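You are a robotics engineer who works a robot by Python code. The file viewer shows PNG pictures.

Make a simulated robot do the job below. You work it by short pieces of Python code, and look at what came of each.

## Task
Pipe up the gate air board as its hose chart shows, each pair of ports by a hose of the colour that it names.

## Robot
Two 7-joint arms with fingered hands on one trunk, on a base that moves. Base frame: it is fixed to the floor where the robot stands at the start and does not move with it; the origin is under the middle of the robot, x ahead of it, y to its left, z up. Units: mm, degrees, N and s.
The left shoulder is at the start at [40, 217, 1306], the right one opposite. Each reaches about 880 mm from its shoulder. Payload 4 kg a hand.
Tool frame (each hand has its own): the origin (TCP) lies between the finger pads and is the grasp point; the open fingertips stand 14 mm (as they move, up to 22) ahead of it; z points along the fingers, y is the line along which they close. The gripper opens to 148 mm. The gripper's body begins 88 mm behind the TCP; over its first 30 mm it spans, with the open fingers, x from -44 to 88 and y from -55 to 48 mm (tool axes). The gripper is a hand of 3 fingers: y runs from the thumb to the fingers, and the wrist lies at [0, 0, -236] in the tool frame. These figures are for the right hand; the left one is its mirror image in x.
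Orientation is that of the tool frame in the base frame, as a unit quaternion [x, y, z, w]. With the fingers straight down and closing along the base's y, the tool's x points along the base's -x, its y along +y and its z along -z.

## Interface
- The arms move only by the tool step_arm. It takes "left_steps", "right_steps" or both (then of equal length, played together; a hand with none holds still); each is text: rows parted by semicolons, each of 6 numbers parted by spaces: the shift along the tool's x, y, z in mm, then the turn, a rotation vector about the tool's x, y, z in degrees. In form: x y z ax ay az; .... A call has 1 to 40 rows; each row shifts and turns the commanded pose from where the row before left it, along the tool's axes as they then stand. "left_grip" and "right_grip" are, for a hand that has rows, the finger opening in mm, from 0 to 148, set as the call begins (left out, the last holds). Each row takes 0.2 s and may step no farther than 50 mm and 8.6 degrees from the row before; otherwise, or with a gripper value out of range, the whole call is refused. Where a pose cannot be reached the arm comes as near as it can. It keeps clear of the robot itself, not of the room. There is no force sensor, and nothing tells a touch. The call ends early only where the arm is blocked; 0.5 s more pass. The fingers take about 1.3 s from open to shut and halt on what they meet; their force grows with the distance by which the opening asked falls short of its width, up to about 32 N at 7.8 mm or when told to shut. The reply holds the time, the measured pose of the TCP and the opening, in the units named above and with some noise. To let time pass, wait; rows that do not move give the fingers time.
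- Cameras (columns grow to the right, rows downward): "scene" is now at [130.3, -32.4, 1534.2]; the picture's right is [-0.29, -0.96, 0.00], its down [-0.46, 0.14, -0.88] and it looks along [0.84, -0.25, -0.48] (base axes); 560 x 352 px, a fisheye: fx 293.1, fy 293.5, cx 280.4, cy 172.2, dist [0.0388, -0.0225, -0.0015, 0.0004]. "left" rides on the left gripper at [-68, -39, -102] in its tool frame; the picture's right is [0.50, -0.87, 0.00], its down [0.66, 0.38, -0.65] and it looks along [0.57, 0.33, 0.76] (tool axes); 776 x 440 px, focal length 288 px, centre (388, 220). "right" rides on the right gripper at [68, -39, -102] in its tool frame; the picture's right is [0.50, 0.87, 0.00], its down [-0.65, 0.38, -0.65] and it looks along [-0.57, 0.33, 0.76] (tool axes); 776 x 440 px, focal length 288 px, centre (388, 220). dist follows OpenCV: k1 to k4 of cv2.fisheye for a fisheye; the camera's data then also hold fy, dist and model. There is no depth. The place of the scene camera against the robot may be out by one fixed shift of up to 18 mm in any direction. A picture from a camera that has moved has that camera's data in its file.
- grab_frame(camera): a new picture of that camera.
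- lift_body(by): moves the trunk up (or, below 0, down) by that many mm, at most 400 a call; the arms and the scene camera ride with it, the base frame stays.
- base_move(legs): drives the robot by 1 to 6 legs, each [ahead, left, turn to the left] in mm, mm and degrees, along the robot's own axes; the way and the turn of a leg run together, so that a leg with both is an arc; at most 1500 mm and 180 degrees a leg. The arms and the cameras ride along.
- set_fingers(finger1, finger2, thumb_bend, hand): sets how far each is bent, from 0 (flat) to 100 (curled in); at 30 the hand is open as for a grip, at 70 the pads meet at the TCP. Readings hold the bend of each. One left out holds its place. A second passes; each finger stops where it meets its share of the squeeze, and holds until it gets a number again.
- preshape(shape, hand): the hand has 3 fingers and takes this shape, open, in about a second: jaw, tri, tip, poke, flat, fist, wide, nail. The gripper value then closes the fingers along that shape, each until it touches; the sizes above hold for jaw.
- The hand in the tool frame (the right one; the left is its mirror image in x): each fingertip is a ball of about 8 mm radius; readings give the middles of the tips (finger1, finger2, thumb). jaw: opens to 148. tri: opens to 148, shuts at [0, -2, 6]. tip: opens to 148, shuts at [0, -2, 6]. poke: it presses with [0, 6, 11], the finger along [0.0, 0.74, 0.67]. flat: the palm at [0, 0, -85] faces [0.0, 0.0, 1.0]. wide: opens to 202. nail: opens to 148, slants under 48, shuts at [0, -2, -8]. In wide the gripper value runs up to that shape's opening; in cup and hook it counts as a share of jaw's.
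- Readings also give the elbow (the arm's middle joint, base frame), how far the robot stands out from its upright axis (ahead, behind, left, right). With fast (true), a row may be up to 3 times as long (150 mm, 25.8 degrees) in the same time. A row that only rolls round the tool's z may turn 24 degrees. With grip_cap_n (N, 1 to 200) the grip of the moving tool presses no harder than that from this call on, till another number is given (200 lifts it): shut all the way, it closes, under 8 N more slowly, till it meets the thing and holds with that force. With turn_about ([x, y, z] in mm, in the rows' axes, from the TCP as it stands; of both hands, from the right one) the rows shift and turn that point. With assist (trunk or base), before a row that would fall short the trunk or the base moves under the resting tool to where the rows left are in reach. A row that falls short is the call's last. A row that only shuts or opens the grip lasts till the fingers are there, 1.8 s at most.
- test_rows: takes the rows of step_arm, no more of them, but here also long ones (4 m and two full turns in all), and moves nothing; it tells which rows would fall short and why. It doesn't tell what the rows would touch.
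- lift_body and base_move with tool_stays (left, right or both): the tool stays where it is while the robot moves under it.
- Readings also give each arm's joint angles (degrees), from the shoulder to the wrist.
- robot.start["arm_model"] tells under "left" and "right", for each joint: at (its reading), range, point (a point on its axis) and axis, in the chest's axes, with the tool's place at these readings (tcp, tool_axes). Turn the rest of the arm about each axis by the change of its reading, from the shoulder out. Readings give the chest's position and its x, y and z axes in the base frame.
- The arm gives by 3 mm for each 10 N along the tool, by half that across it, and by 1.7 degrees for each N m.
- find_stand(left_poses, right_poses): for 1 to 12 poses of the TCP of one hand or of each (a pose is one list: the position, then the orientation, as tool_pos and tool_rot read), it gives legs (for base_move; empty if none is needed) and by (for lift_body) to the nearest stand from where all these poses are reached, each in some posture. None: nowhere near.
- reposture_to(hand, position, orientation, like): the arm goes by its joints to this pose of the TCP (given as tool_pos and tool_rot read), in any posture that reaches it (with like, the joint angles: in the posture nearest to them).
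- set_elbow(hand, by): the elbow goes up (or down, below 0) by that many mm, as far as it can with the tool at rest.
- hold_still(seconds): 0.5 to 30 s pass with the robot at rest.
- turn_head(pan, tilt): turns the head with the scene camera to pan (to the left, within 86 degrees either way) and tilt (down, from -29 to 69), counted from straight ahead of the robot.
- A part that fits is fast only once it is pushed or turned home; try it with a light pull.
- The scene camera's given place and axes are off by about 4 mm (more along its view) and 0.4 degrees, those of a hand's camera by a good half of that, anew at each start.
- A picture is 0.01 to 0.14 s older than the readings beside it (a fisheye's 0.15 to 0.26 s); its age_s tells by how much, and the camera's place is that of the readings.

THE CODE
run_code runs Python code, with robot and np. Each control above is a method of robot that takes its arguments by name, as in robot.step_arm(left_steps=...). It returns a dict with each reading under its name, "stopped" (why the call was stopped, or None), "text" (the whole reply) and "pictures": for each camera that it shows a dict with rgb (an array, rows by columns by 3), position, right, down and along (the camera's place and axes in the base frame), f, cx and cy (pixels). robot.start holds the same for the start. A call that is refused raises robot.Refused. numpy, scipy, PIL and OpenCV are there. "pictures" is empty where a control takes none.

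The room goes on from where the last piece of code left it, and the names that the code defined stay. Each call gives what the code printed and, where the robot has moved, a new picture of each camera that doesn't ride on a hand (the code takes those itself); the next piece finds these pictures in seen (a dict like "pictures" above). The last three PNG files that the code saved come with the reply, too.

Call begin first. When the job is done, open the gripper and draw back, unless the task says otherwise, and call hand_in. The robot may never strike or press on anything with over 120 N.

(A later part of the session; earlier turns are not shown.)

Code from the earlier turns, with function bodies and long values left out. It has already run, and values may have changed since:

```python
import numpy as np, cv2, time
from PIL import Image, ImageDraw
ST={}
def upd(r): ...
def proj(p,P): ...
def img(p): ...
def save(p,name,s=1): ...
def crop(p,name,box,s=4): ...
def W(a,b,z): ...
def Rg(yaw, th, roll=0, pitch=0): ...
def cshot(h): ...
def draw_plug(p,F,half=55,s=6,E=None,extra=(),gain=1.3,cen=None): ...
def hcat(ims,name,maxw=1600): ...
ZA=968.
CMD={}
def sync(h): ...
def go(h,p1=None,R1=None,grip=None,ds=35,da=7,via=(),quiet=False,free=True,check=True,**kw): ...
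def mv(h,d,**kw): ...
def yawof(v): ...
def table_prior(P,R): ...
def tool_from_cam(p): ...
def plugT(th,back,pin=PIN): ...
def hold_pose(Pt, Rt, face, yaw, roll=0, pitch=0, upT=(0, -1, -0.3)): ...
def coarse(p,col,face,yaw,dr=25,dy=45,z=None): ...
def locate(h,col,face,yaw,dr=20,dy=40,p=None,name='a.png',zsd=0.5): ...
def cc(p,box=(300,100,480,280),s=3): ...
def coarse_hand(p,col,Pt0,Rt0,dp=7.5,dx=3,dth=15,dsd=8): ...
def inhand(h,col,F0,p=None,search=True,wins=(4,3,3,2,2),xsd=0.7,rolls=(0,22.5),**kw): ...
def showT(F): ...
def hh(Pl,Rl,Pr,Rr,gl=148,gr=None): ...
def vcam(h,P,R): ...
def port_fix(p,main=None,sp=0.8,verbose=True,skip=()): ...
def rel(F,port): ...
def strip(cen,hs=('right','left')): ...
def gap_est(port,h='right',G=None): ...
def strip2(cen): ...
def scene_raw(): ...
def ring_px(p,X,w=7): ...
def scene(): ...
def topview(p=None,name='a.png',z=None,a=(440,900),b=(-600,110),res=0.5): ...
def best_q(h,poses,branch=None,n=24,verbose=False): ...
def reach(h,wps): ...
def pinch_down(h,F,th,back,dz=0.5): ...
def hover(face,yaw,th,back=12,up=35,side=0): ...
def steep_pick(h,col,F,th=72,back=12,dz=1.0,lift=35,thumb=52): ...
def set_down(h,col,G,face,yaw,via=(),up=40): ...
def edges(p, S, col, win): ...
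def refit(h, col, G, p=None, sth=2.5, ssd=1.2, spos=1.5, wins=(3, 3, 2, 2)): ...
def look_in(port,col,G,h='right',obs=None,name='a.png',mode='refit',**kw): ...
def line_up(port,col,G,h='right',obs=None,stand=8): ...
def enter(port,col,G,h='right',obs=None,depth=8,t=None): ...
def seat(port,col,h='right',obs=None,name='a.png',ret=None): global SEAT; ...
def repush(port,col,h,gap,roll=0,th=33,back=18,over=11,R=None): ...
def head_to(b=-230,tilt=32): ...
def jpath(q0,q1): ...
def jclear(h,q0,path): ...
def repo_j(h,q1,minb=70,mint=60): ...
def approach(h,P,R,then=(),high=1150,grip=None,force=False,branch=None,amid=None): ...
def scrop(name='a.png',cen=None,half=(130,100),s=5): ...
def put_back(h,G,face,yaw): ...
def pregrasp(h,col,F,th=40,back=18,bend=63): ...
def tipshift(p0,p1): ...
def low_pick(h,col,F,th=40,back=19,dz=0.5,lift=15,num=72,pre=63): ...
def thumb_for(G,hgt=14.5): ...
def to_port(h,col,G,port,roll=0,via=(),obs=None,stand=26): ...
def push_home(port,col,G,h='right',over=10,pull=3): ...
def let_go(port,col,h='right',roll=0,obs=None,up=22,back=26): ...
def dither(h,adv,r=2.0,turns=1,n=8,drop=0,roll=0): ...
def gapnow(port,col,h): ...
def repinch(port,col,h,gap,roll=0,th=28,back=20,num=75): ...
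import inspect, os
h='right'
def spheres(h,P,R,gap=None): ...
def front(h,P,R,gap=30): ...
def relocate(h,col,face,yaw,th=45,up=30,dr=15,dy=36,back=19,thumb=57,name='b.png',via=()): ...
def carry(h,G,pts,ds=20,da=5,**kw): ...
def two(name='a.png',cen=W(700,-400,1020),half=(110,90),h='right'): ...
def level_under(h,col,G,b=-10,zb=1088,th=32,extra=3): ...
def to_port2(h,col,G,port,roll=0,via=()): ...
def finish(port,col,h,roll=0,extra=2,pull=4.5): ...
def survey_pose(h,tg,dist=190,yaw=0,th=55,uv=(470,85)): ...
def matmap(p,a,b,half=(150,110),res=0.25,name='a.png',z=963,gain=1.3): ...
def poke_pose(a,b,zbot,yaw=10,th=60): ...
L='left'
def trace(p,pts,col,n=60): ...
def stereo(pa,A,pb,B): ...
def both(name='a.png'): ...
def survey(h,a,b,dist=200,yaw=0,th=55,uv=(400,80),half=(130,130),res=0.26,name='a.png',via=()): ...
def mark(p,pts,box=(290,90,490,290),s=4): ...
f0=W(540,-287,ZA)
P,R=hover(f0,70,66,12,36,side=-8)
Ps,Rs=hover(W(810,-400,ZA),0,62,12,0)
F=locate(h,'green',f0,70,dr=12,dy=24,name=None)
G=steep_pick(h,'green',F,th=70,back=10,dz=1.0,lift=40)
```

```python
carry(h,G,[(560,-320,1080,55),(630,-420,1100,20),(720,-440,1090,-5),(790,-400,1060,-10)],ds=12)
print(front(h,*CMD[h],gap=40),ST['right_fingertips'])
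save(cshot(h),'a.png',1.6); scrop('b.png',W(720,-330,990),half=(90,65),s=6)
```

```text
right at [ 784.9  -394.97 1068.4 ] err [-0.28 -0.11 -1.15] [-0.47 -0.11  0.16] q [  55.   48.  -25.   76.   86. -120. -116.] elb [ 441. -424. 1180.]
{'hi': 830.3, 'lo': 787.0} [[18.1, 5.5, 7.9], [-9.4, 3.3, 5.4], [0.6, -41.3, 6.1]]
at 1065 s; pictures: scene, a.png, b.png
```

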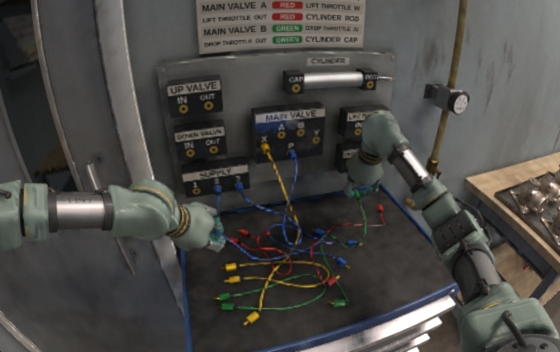

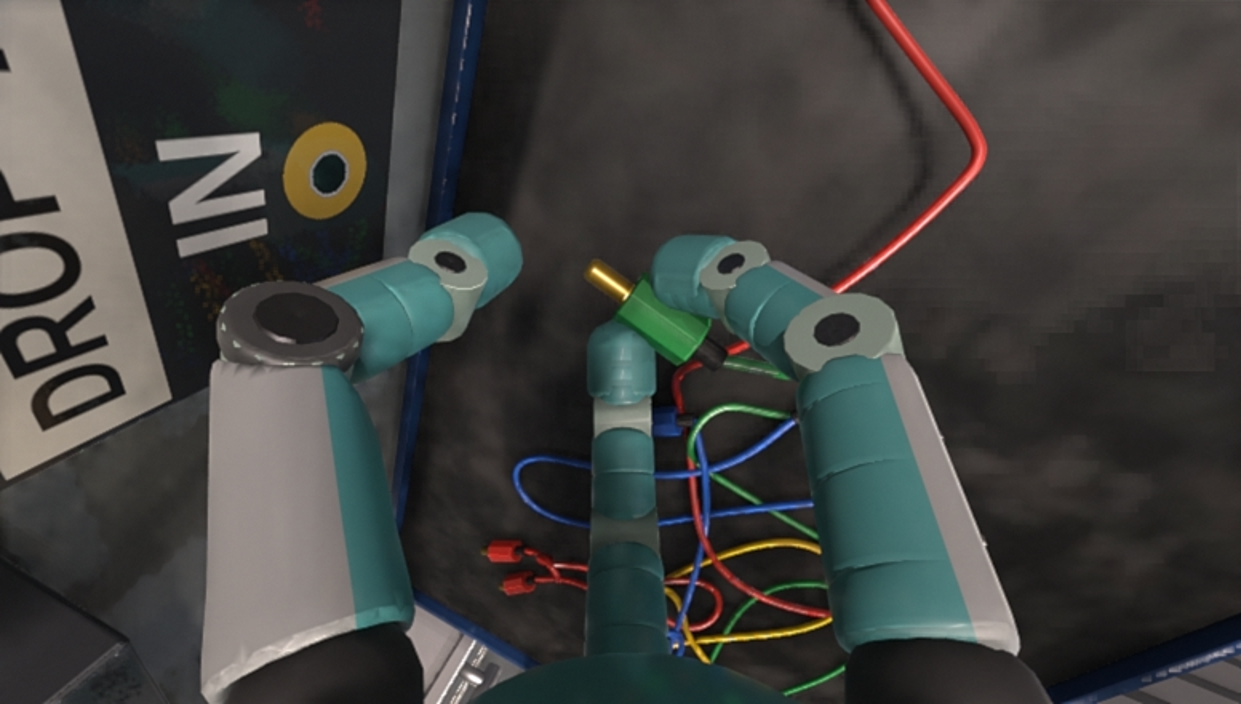

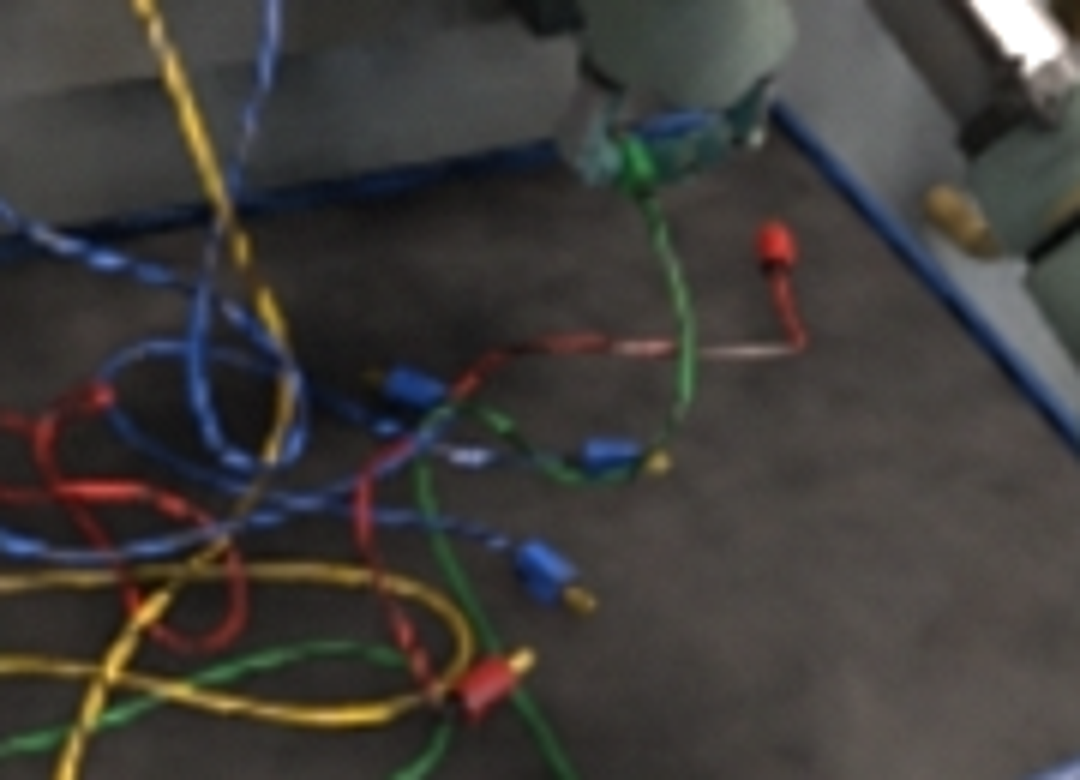

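```python
carry(h,G,[(775,-410,1120,-10),(775,-400,1175,-10)],ds=10)
print(front(h,*CMD[h],gap=40),ST['right_fingertips'])
save(cshot(h),'a.png',1.6); scrop('b.png',W(720,-330,1010),half=(90,65),s=6)
```

```text
right at [ 770.59 -395.84 1184.4 ] err [ 0.4  -0.98 -0.15] [-0.36  0.37  0.08] q [  71.   51.  -32.   77.  106. -139. -102.] elb [ 456. -434. 1250.]
{'hi': 815.5, 'lo': None} [[18.1, 5.5, 7.9], [-9.4, 3.3, 5.4], [0.6, -41.3, 6.1]]
at 1069 s; pictures: scene, a.png, b.png
```

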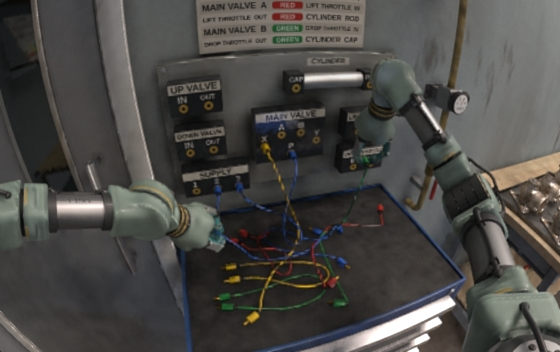

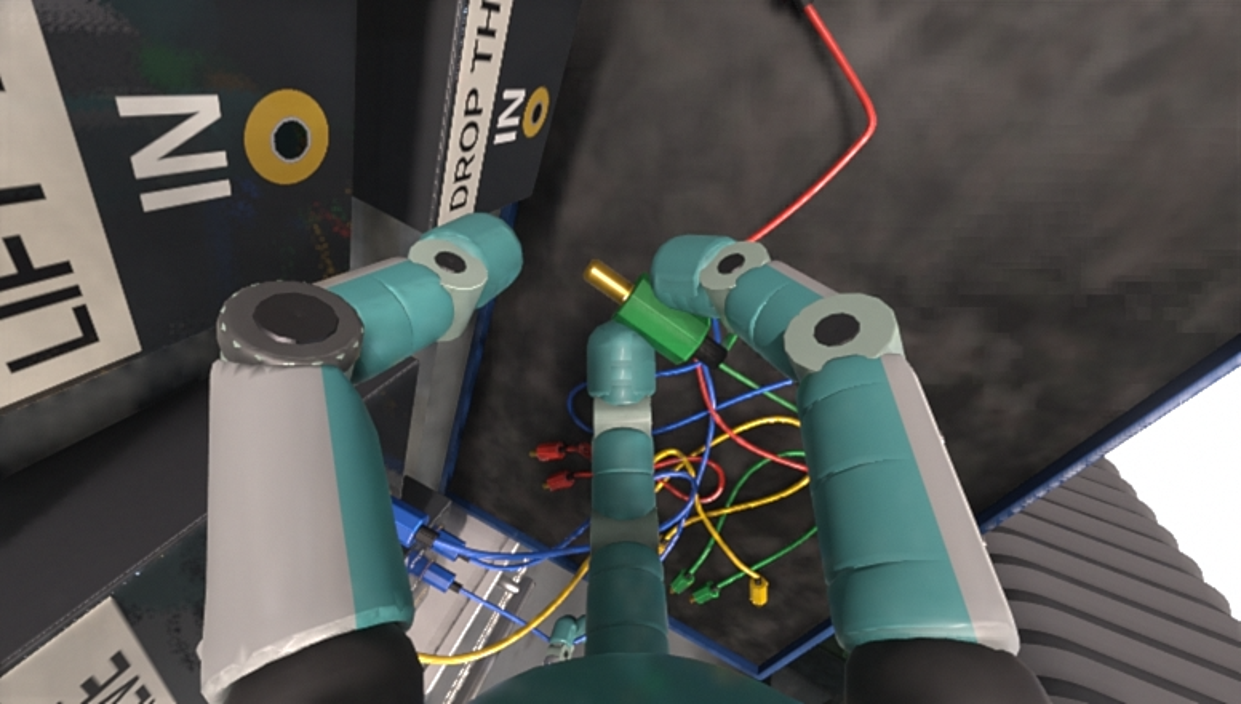

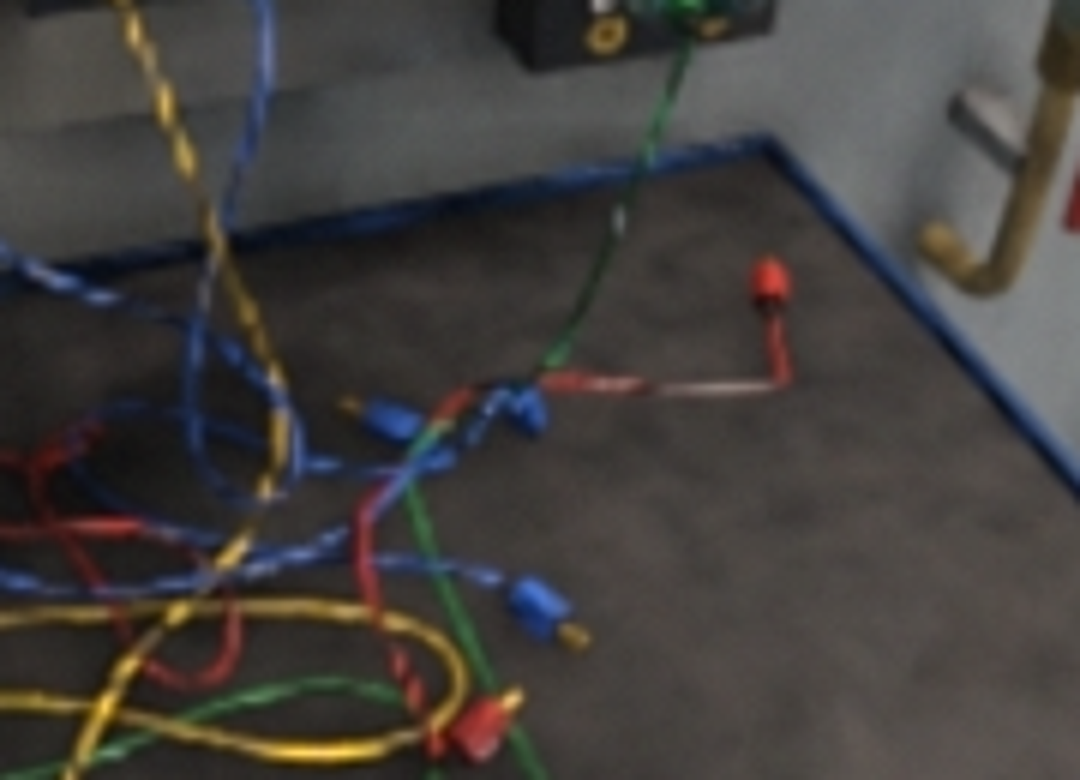

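```python
go(L,None,Rg(-65,40),da=5)
q=cshot(L); c=proj(q,W(735,-310,990)); print(c)
crop(q,'a.png',(int(c[0]-90),max(0,int(c[1]-70)),int(c[0]+90),int(c[1]+70)),7)
```

```text
left at [ 705.23   -9.9  1080.3 ] err [-0.52  0.15  0.26] [ 0.02  0.39 -0.05] q [ 111.    3. -144.   81.   38.   20. -114.] elb [ 444.  278. 1414.]
[511.71  84.52]
at 1072 s; pictures: scene, a.png
```

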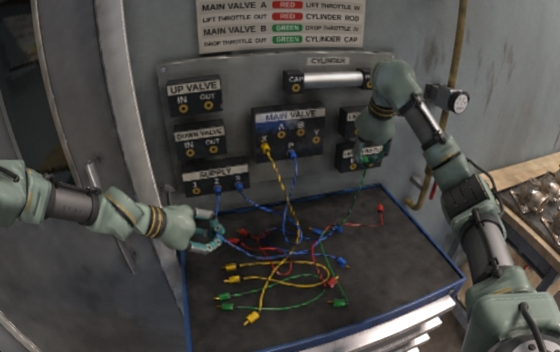

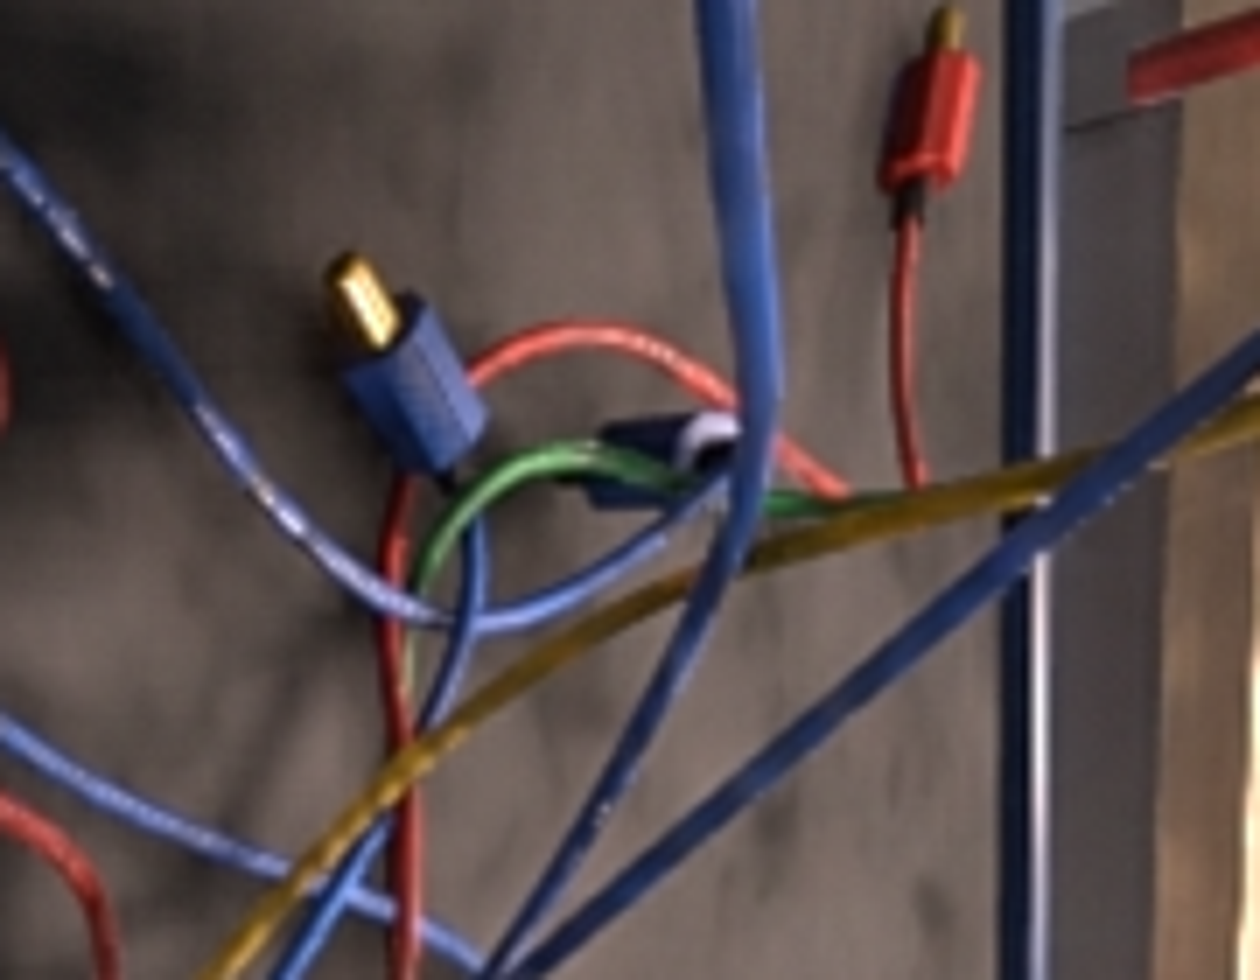

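```python
go(L,W(690,30,1085),Rg(-65,40),ds=5)
q=cshot(L); c=proj(q,W(735,-280,990))
im1=img(q).crop((int(c[0]-100),max(0,int(c[1]-70)),int(c[0]+100),max(0,int(c[1]-70))+180)).resize((800,720),Image.BICUBIC)
scrop('b.png',W(720,-290,1010),half=(90,65),s=5)
im1.save('a.png')
```

```text
left at [ 691.39   28.43 1085.6 ] err [ 1.39 -1.57  0.6 ] [0.05 0.08 0.09] q [ 112.   10. -143.   87.   32.   19. -113.] elb [ 436.  322. 1420.]
at 1076 s; pictures: scene, b.png, a.png
```

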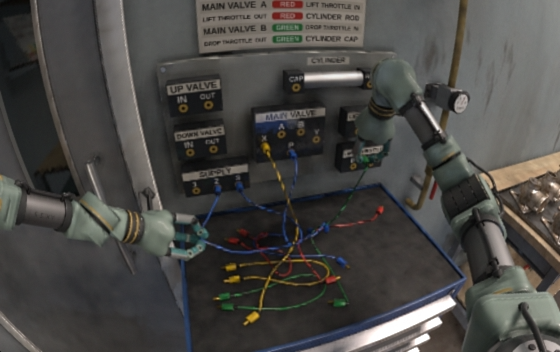

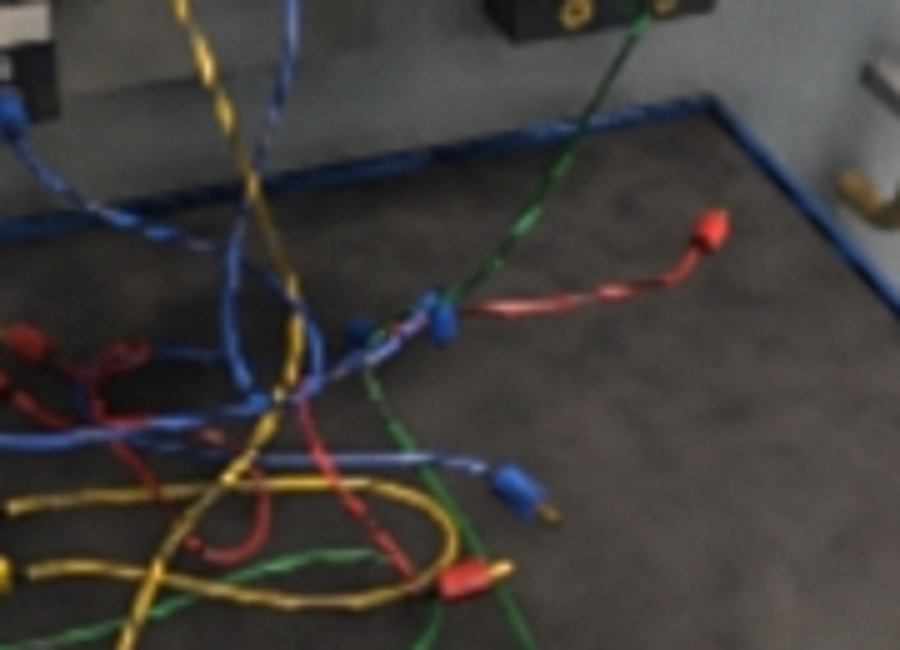

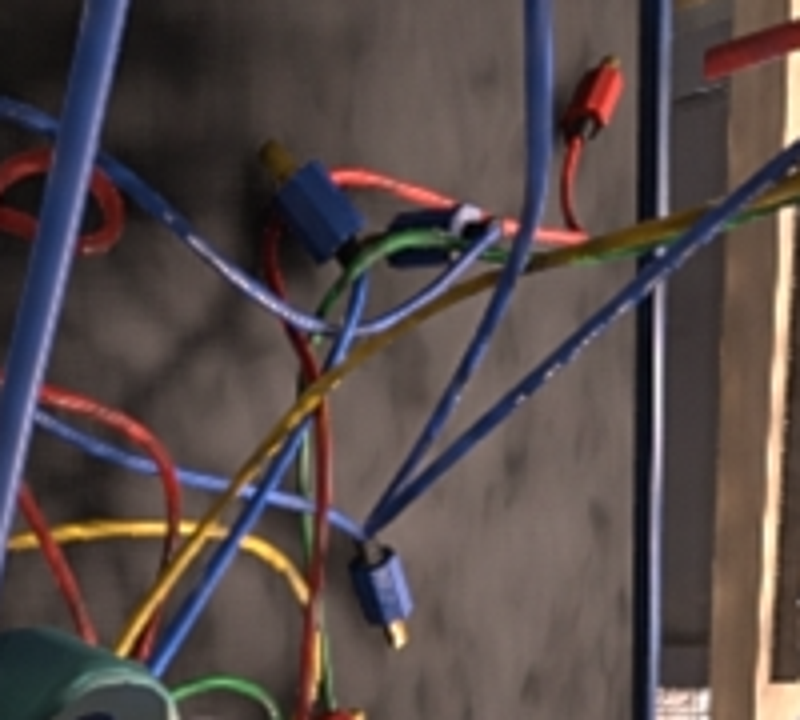

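```python
def lookL(cen,name='a.png',scen=None):
    q=cshot(L); c=proj(q,cen); x0=int(np.clip(c[0]-100,0,576)); y0=int(np.clip(c[1]-90,0,260))
    im1=img(q).crop((x0,y0,x0+200,y0+180)).resize((722,650),Image.BICUBIC).rotate(90,expand=True)
    scrop('tmp.png',cen if scen is None else scen,half=(90,65),s=5); a=Image.open('tmp.png').copy(); os.remove('tmp.png'); hcat([a,im1],name)
go(L,W(680,65,1095),Rg(-65,40),ds=5)
lookL(W(730,-260,1000))
```

```text
left at [ 684.54   60.33 1095.5 ] err [ 4.54 -4.67  0.5 ] [0.26 0.09 0.36] q [ 114.   15. -143.   90.   26.   19. -110.] elb [ 421.  355. 1425.]
  (off by [ 5.43 -3.6   0.5 ] [0.23 0.15 0.36] : resync)
at 1080 s; pictures: scene, a.png
```

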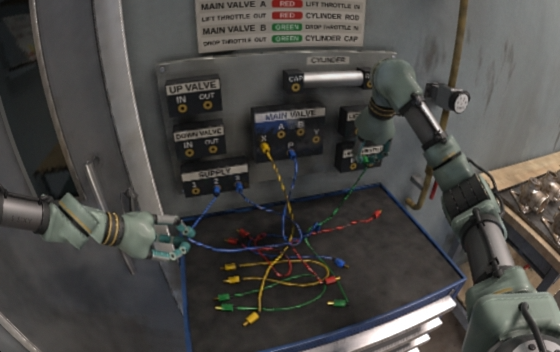

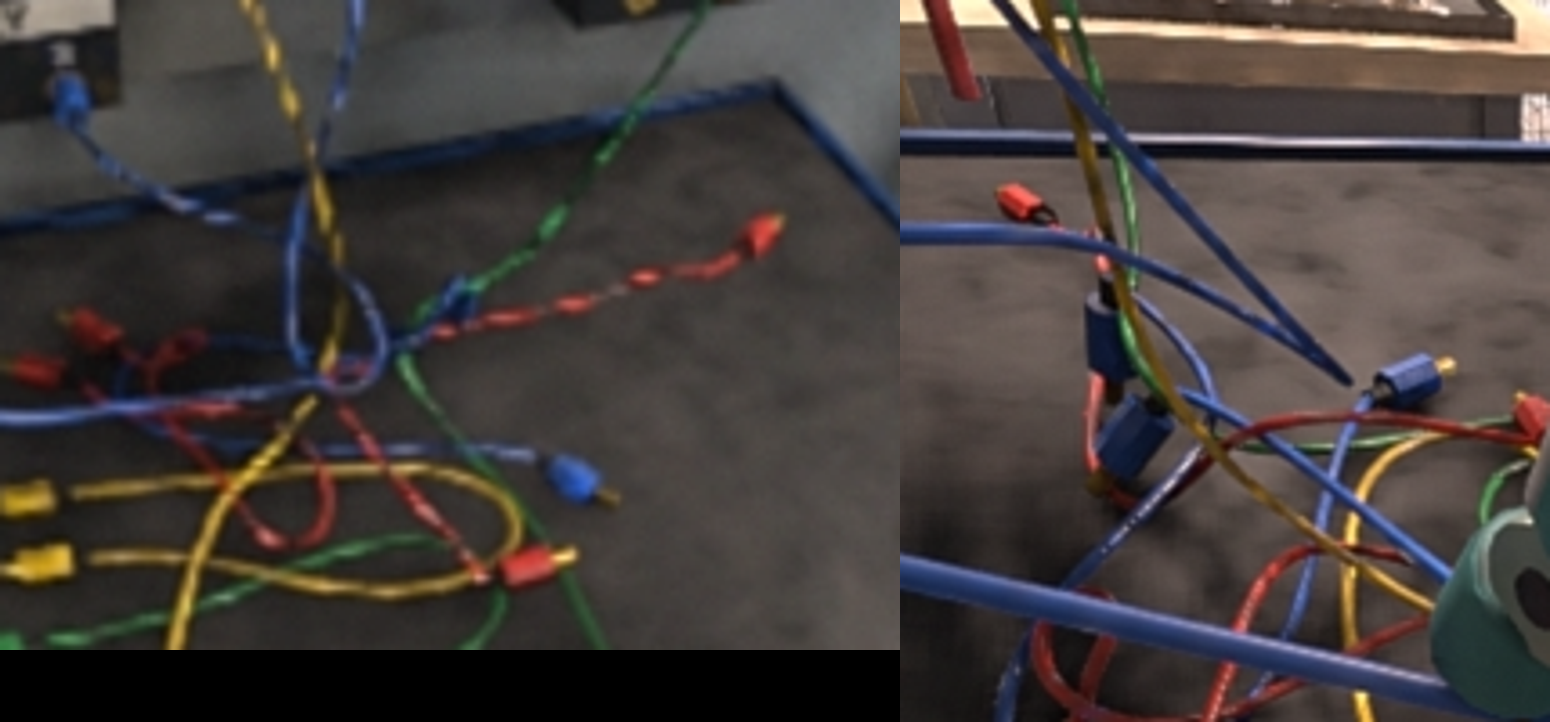

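```python
mv(L,(18,-12,0),ds=8,free=False); sync(L)
print(ST['left_fingertips'],ST['left_bend'])
q=cshot(L); save(q,'a.png',2)
```

```text
left at [ 697.9    54.03 1095.6 ] err [-4.64  5.7   0.1 ] [-0.1  -0.   -0.26] q [ 112.   13. -142.   85.   22.   22. -106.] elb [ 428.  342. 1417.]
[[-7.3, 5.1, 5.1], [6.3, 4.1, 5.0], [-0.2, -11.7, 8.5]] [70.0, 70.0, 70.0]
at 1082 s; pictures: scene, a.png
```

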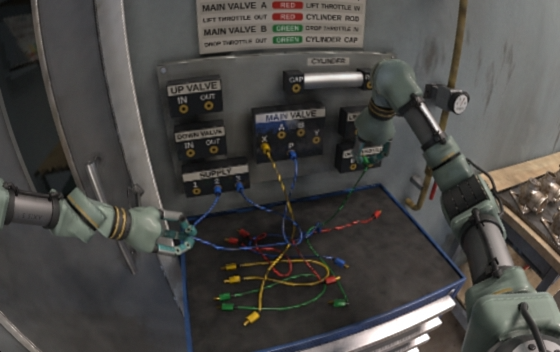

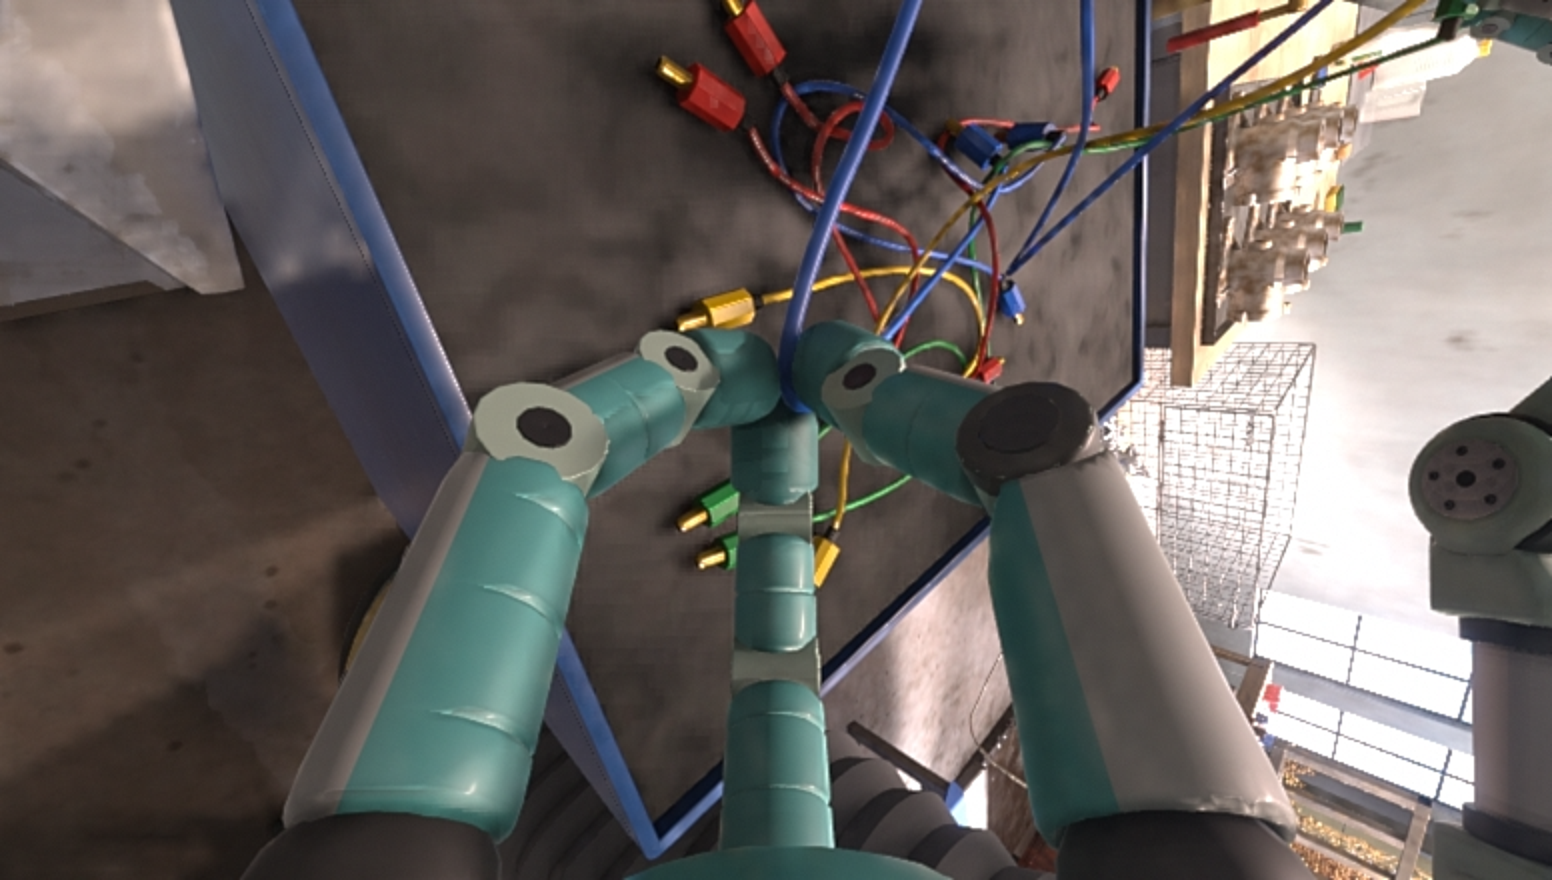

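```python
carry(h,G,[(740,-450,1200,-10),(710,-500,1240,-10)],ds=8)
print(ST['right_fingertips'])
lookL(W(730,-290,1030))
```

```text
right at [ 704.28 -494.15 1248.4 ] err [-0.9   0.7  -1.15] [-0.22  0.36  0.19] q [  79.   65.  -35.   77.  121. -145. -104.] elb [ 400. -495. 1295.]
[[18.1, 5.5, 7.9], [-9.4, 3.3, 5.4], [0.6, -41.3, 6.1]]
at 1087 s; pictures: scene, a.png
```

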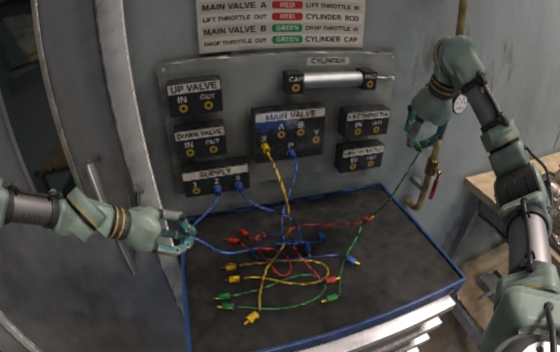

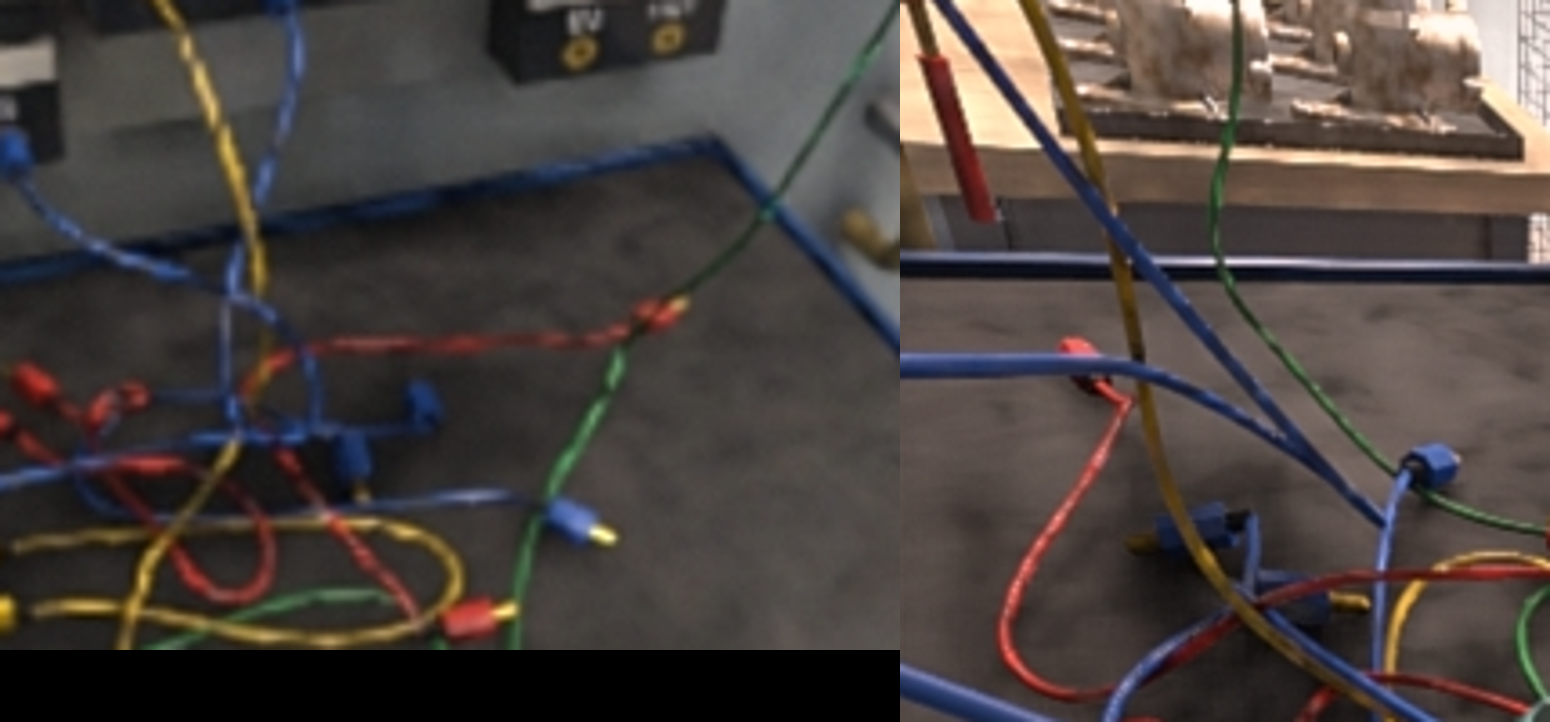

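```python
carry(h,G,[(650,-520,1290,-10),(620,-540,1310,-10)],ds=8)
print(ST['right_fingertips'])
scrop('a.png',W(640,-340,1000),half=(120,80),s=5)
```

```text
right at [ 615.49 -533.72 1319.3 ] err [ 0.31  1.14 -0.25] [ 0.18 -0.32 -0.37] q [ 109.   79.  -64.   83.  142. -152.  -97.] elb [ 325. -539. 1348.]
[[18.1, 5.5, 7.9], [-9.4, 3.3, 5.4], [0.6, -41.3, 6.1]]
at 1092 s; pictures: scene, a.png
```

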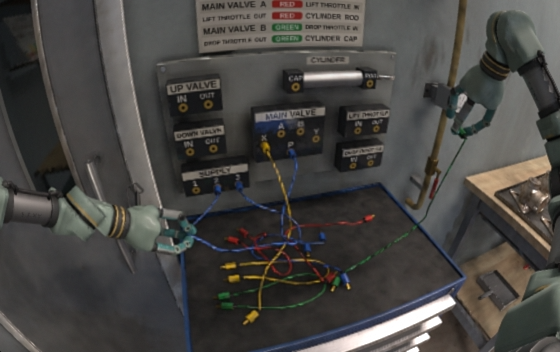

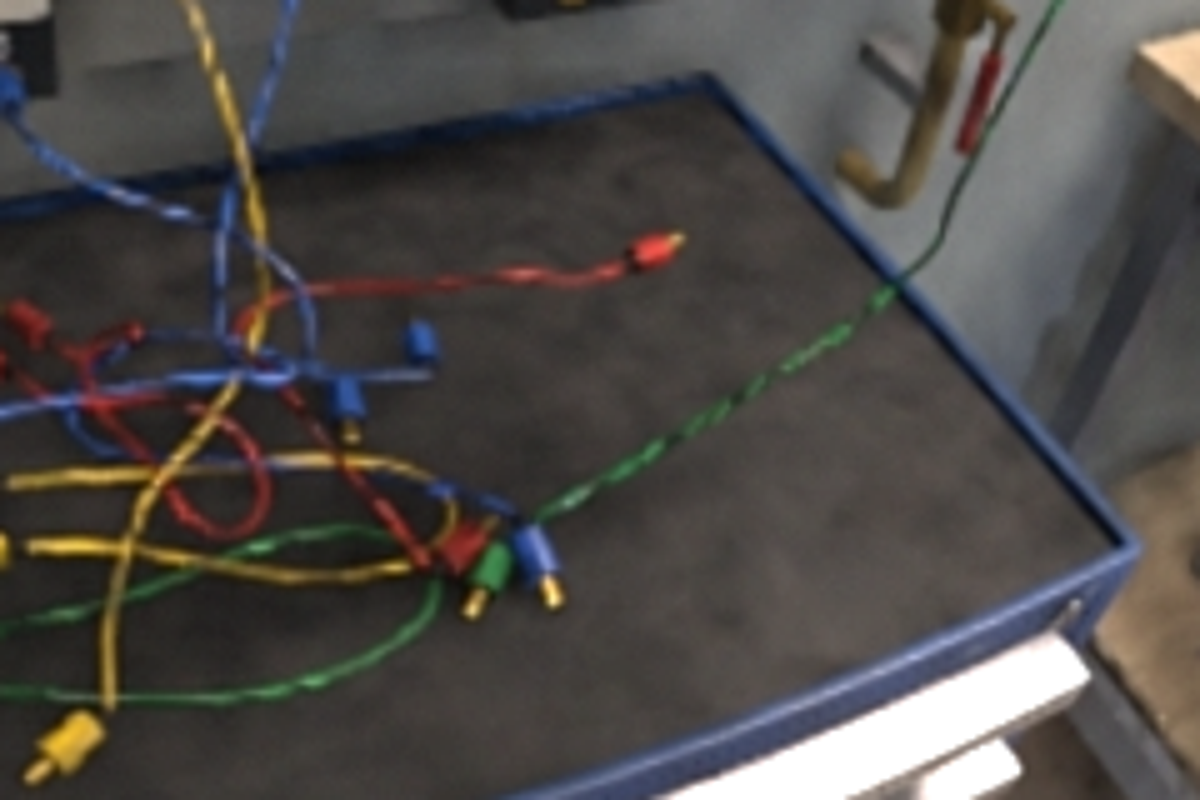

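```python
go(h,W(620,-490,1420),Rg(-5,35),via=[(W(620,-510,1350),Rg(-8,50))],ds=8,da=4)
print(ST['right_fingertips'])
scrop('a.png',W(640,-340,1000),half=(120,80),s=5)
```

```text
right at [ 620.11 -490.1  1421.5 ] err [ 0.11 -0.1   1.5 ] [ 0.17 -0.04 -0.28] q [ 103.   86.  -48.  106.  115. -117. -114.] elb [ 284. -555. 1334.]
[[18.1, 5.5, 7.9], [-9.4, 3.3, 5.4], [0.6, -41.3, 6.1]]
at 1096 s; pictures: scene, a.png
```

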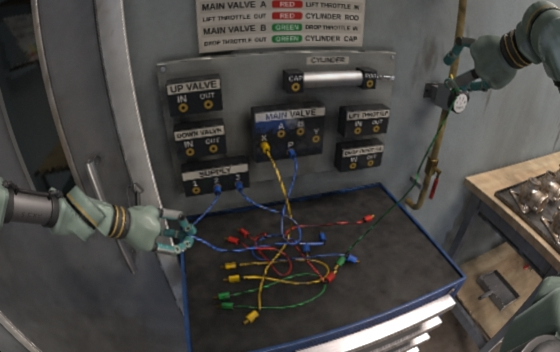

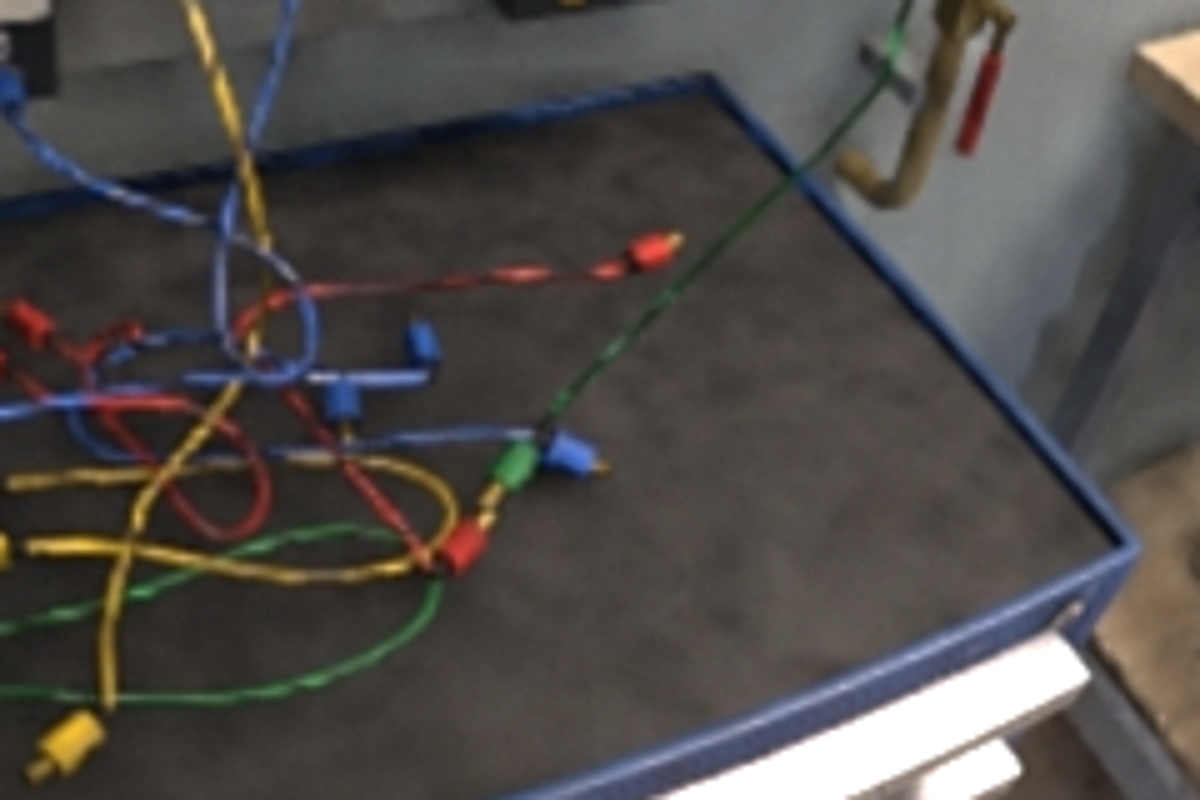

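```python
go(h,W(620,-490,1495),Rg(-5,25),ds=6,da=4)
print(ST['right_fingertips'])
scrop('a.png',W(640,-340,1000),half=(120,80),s=5)
```

```text
right at [ 619.05 -488.85 1494.5 ] err [-0.95  1.15 -0.5 ] [-0.03  0.01 -0.03] q [ 108.   81.  -43.  103.  111. -119. -115.] elb [ 303. -549. 1350.]
[[18.1, 5.5, 7.9], [-8.8, 3.6, 6.0], [0.6, -41.3, 6.1]]
at 1100 s; pictures: scene, a.png
```

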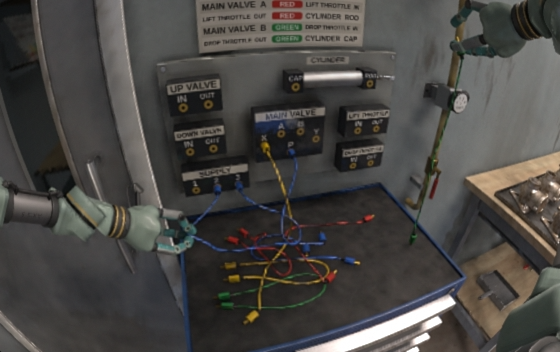

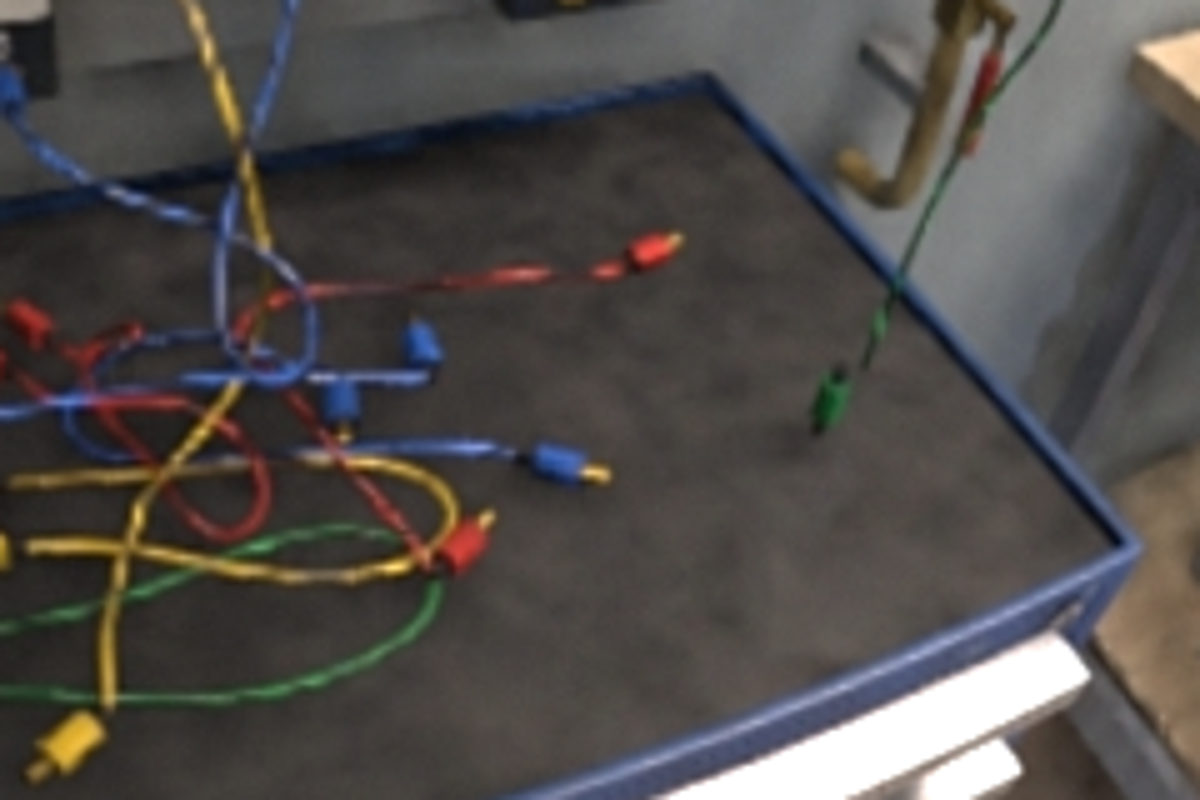

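```python
R=Rg(-5,25)
go(h,W(630,-492,1520),R,ds=6,quiet=True)
go(h,W(780,-520,1520),R,ds=8)
upd(robot.hold_still(seconds=3))
ims=[]
go(h,W(775,-520,1490),R,ds=5,quiet=True)
scrop('a.png',W(680,-440,1000),half=(90,70),s=4); ims.append(Image.open('a.png').copy())
go(h,W(680,-520,1400),Rg(-5,35),ds=8)
scrop('a.png',W(680,-440,1000),half=(90,70),s=4); ims.append(Image.open('a.png').copy())
hcat(ims,'a.png')
```

```text
right at [ 780.88 -519.28 1520.9 ] err [0.88 0.72 0.9 ] [-0.03  0.13 -0.14] q [ 108.   60.  -40.   64.   86. -104. -145.] elb [ 411. -477. 1388.]
right at [ 680.69 -519.2  1399.5 ] err [ 0.69  0.8  -0.5 ] [-0.02  0.13 -0.21] q [  91.   82.  -43.   95.  105. -106. -127.] elb [ 305. -551. 1328.]
at 1121 s; pictures: scene, a.png
```

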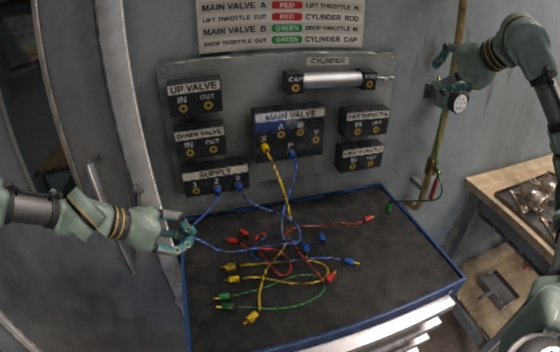

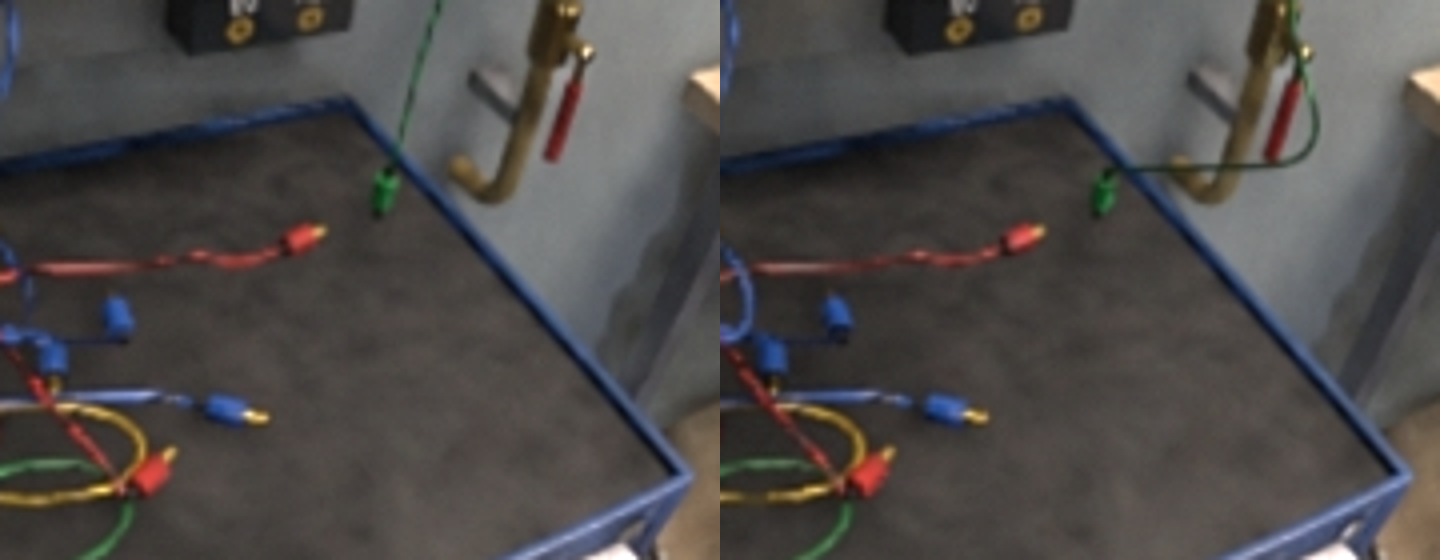

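```python
go(h,W(570,-490,1420),Rg(-5,35),ds=8)
scrop('a.png',W(680,-440,1000),half=(90,70),s=4); ims=[Image.open('a.png').copy()]
go(h,W(545,-440,1330),Rg(-5,40),ds=8)
scrop('a.png',W(680,-440,1000),half=(90,70),s=4); ims.append(Image.open('a.png').copy())
hcat(ims,'a.png')
```

```text
right at [ 569.8  -487.51 1418.  ] err [-0.2   2.49 -2.  ] [-0.02  0.13 -0.21] q [  95.   92.  -38.  112.  122. -120. -110.] elb [ 243. -568. 1330.]
right at [ 544.96 -440.01 1330.2 ] err [-0.04 -0.01  0.2 ] [ 0.24 -0.19 -0.22] q [  93.  101.  -49.  130.  116. -105. -104.] elb [ 188. -571. 1323.]
at 1129 s; pictures: scene, a.png
```

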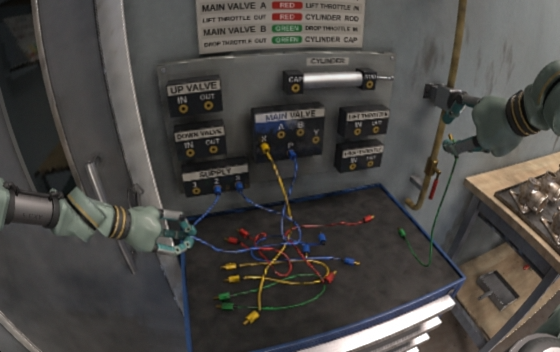

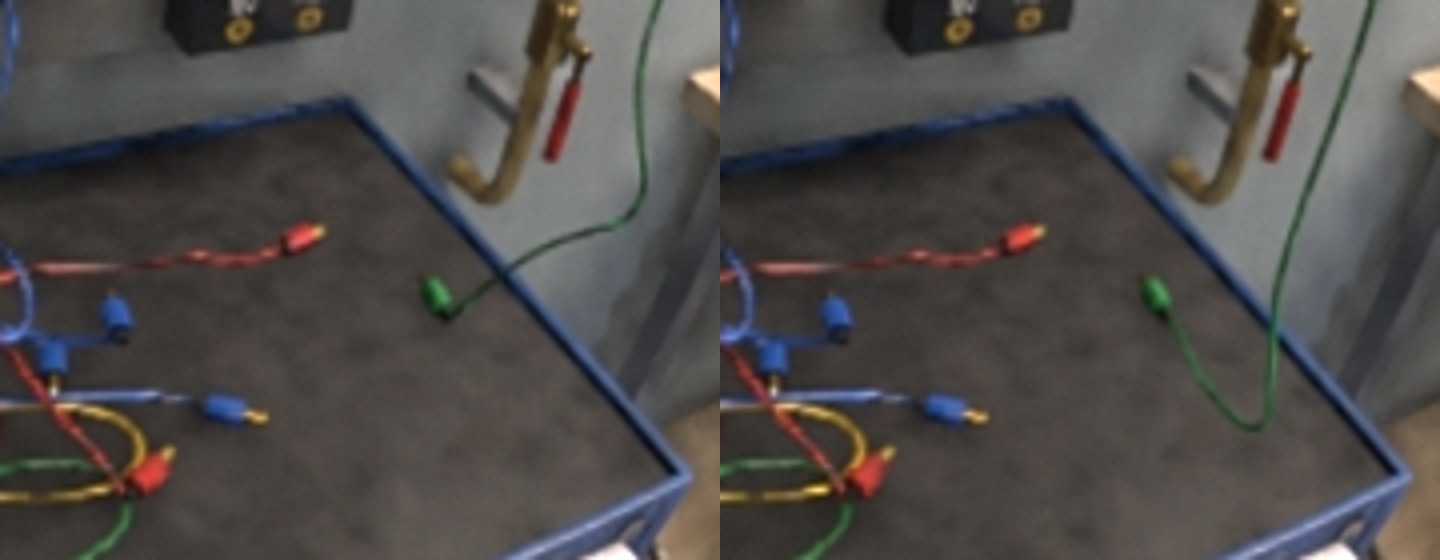

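```python
go(h,W(560,-390,1230),Rg(-5,45),ds=10)
go(h,W(670,-395,1060),Rg(0,60),via=[(W(600,-385,1130),Rg(0,55))],ds=10,da=5)
p,G1=inhand(h,'green',(G['Pt'],G['Rt']),dp=5,dx=0,dth=25); showT(G1)
hcat([img(p),draw_plug(p,G1,55,4,G1['E'][0])],'a.png')
```

```text
right at [ 559.93 -388.83 1230.5 ] err [-0.07  1.17  0.5 ] [-0.02 -0.06 -0.3 ] q [ 84.  99. -61. 141.  99. -95. -93.] elb [ 208. -571. 1322.]
right at [ 672.13 -395.32 1059.1 ] err [ 2.13 -0.32 -0.9 ] [ 0.03 -0.19  0.05] q [  72.   82.  -77.  111.   85.  -74. -114.] elb [ 314. -543. 1288.]
   in tool: face [ 3.73 -1.1  12.86] tip [  2.34 -13.28  19.61] theta 61.0 side -5.7 pinch [-7.86  0.81  2.29] n 67 42 med 0.30 sd [0.06 0.23 0.41 1.18 0.3  0.67]
at 1138 s; pictures: scene, a.png
```

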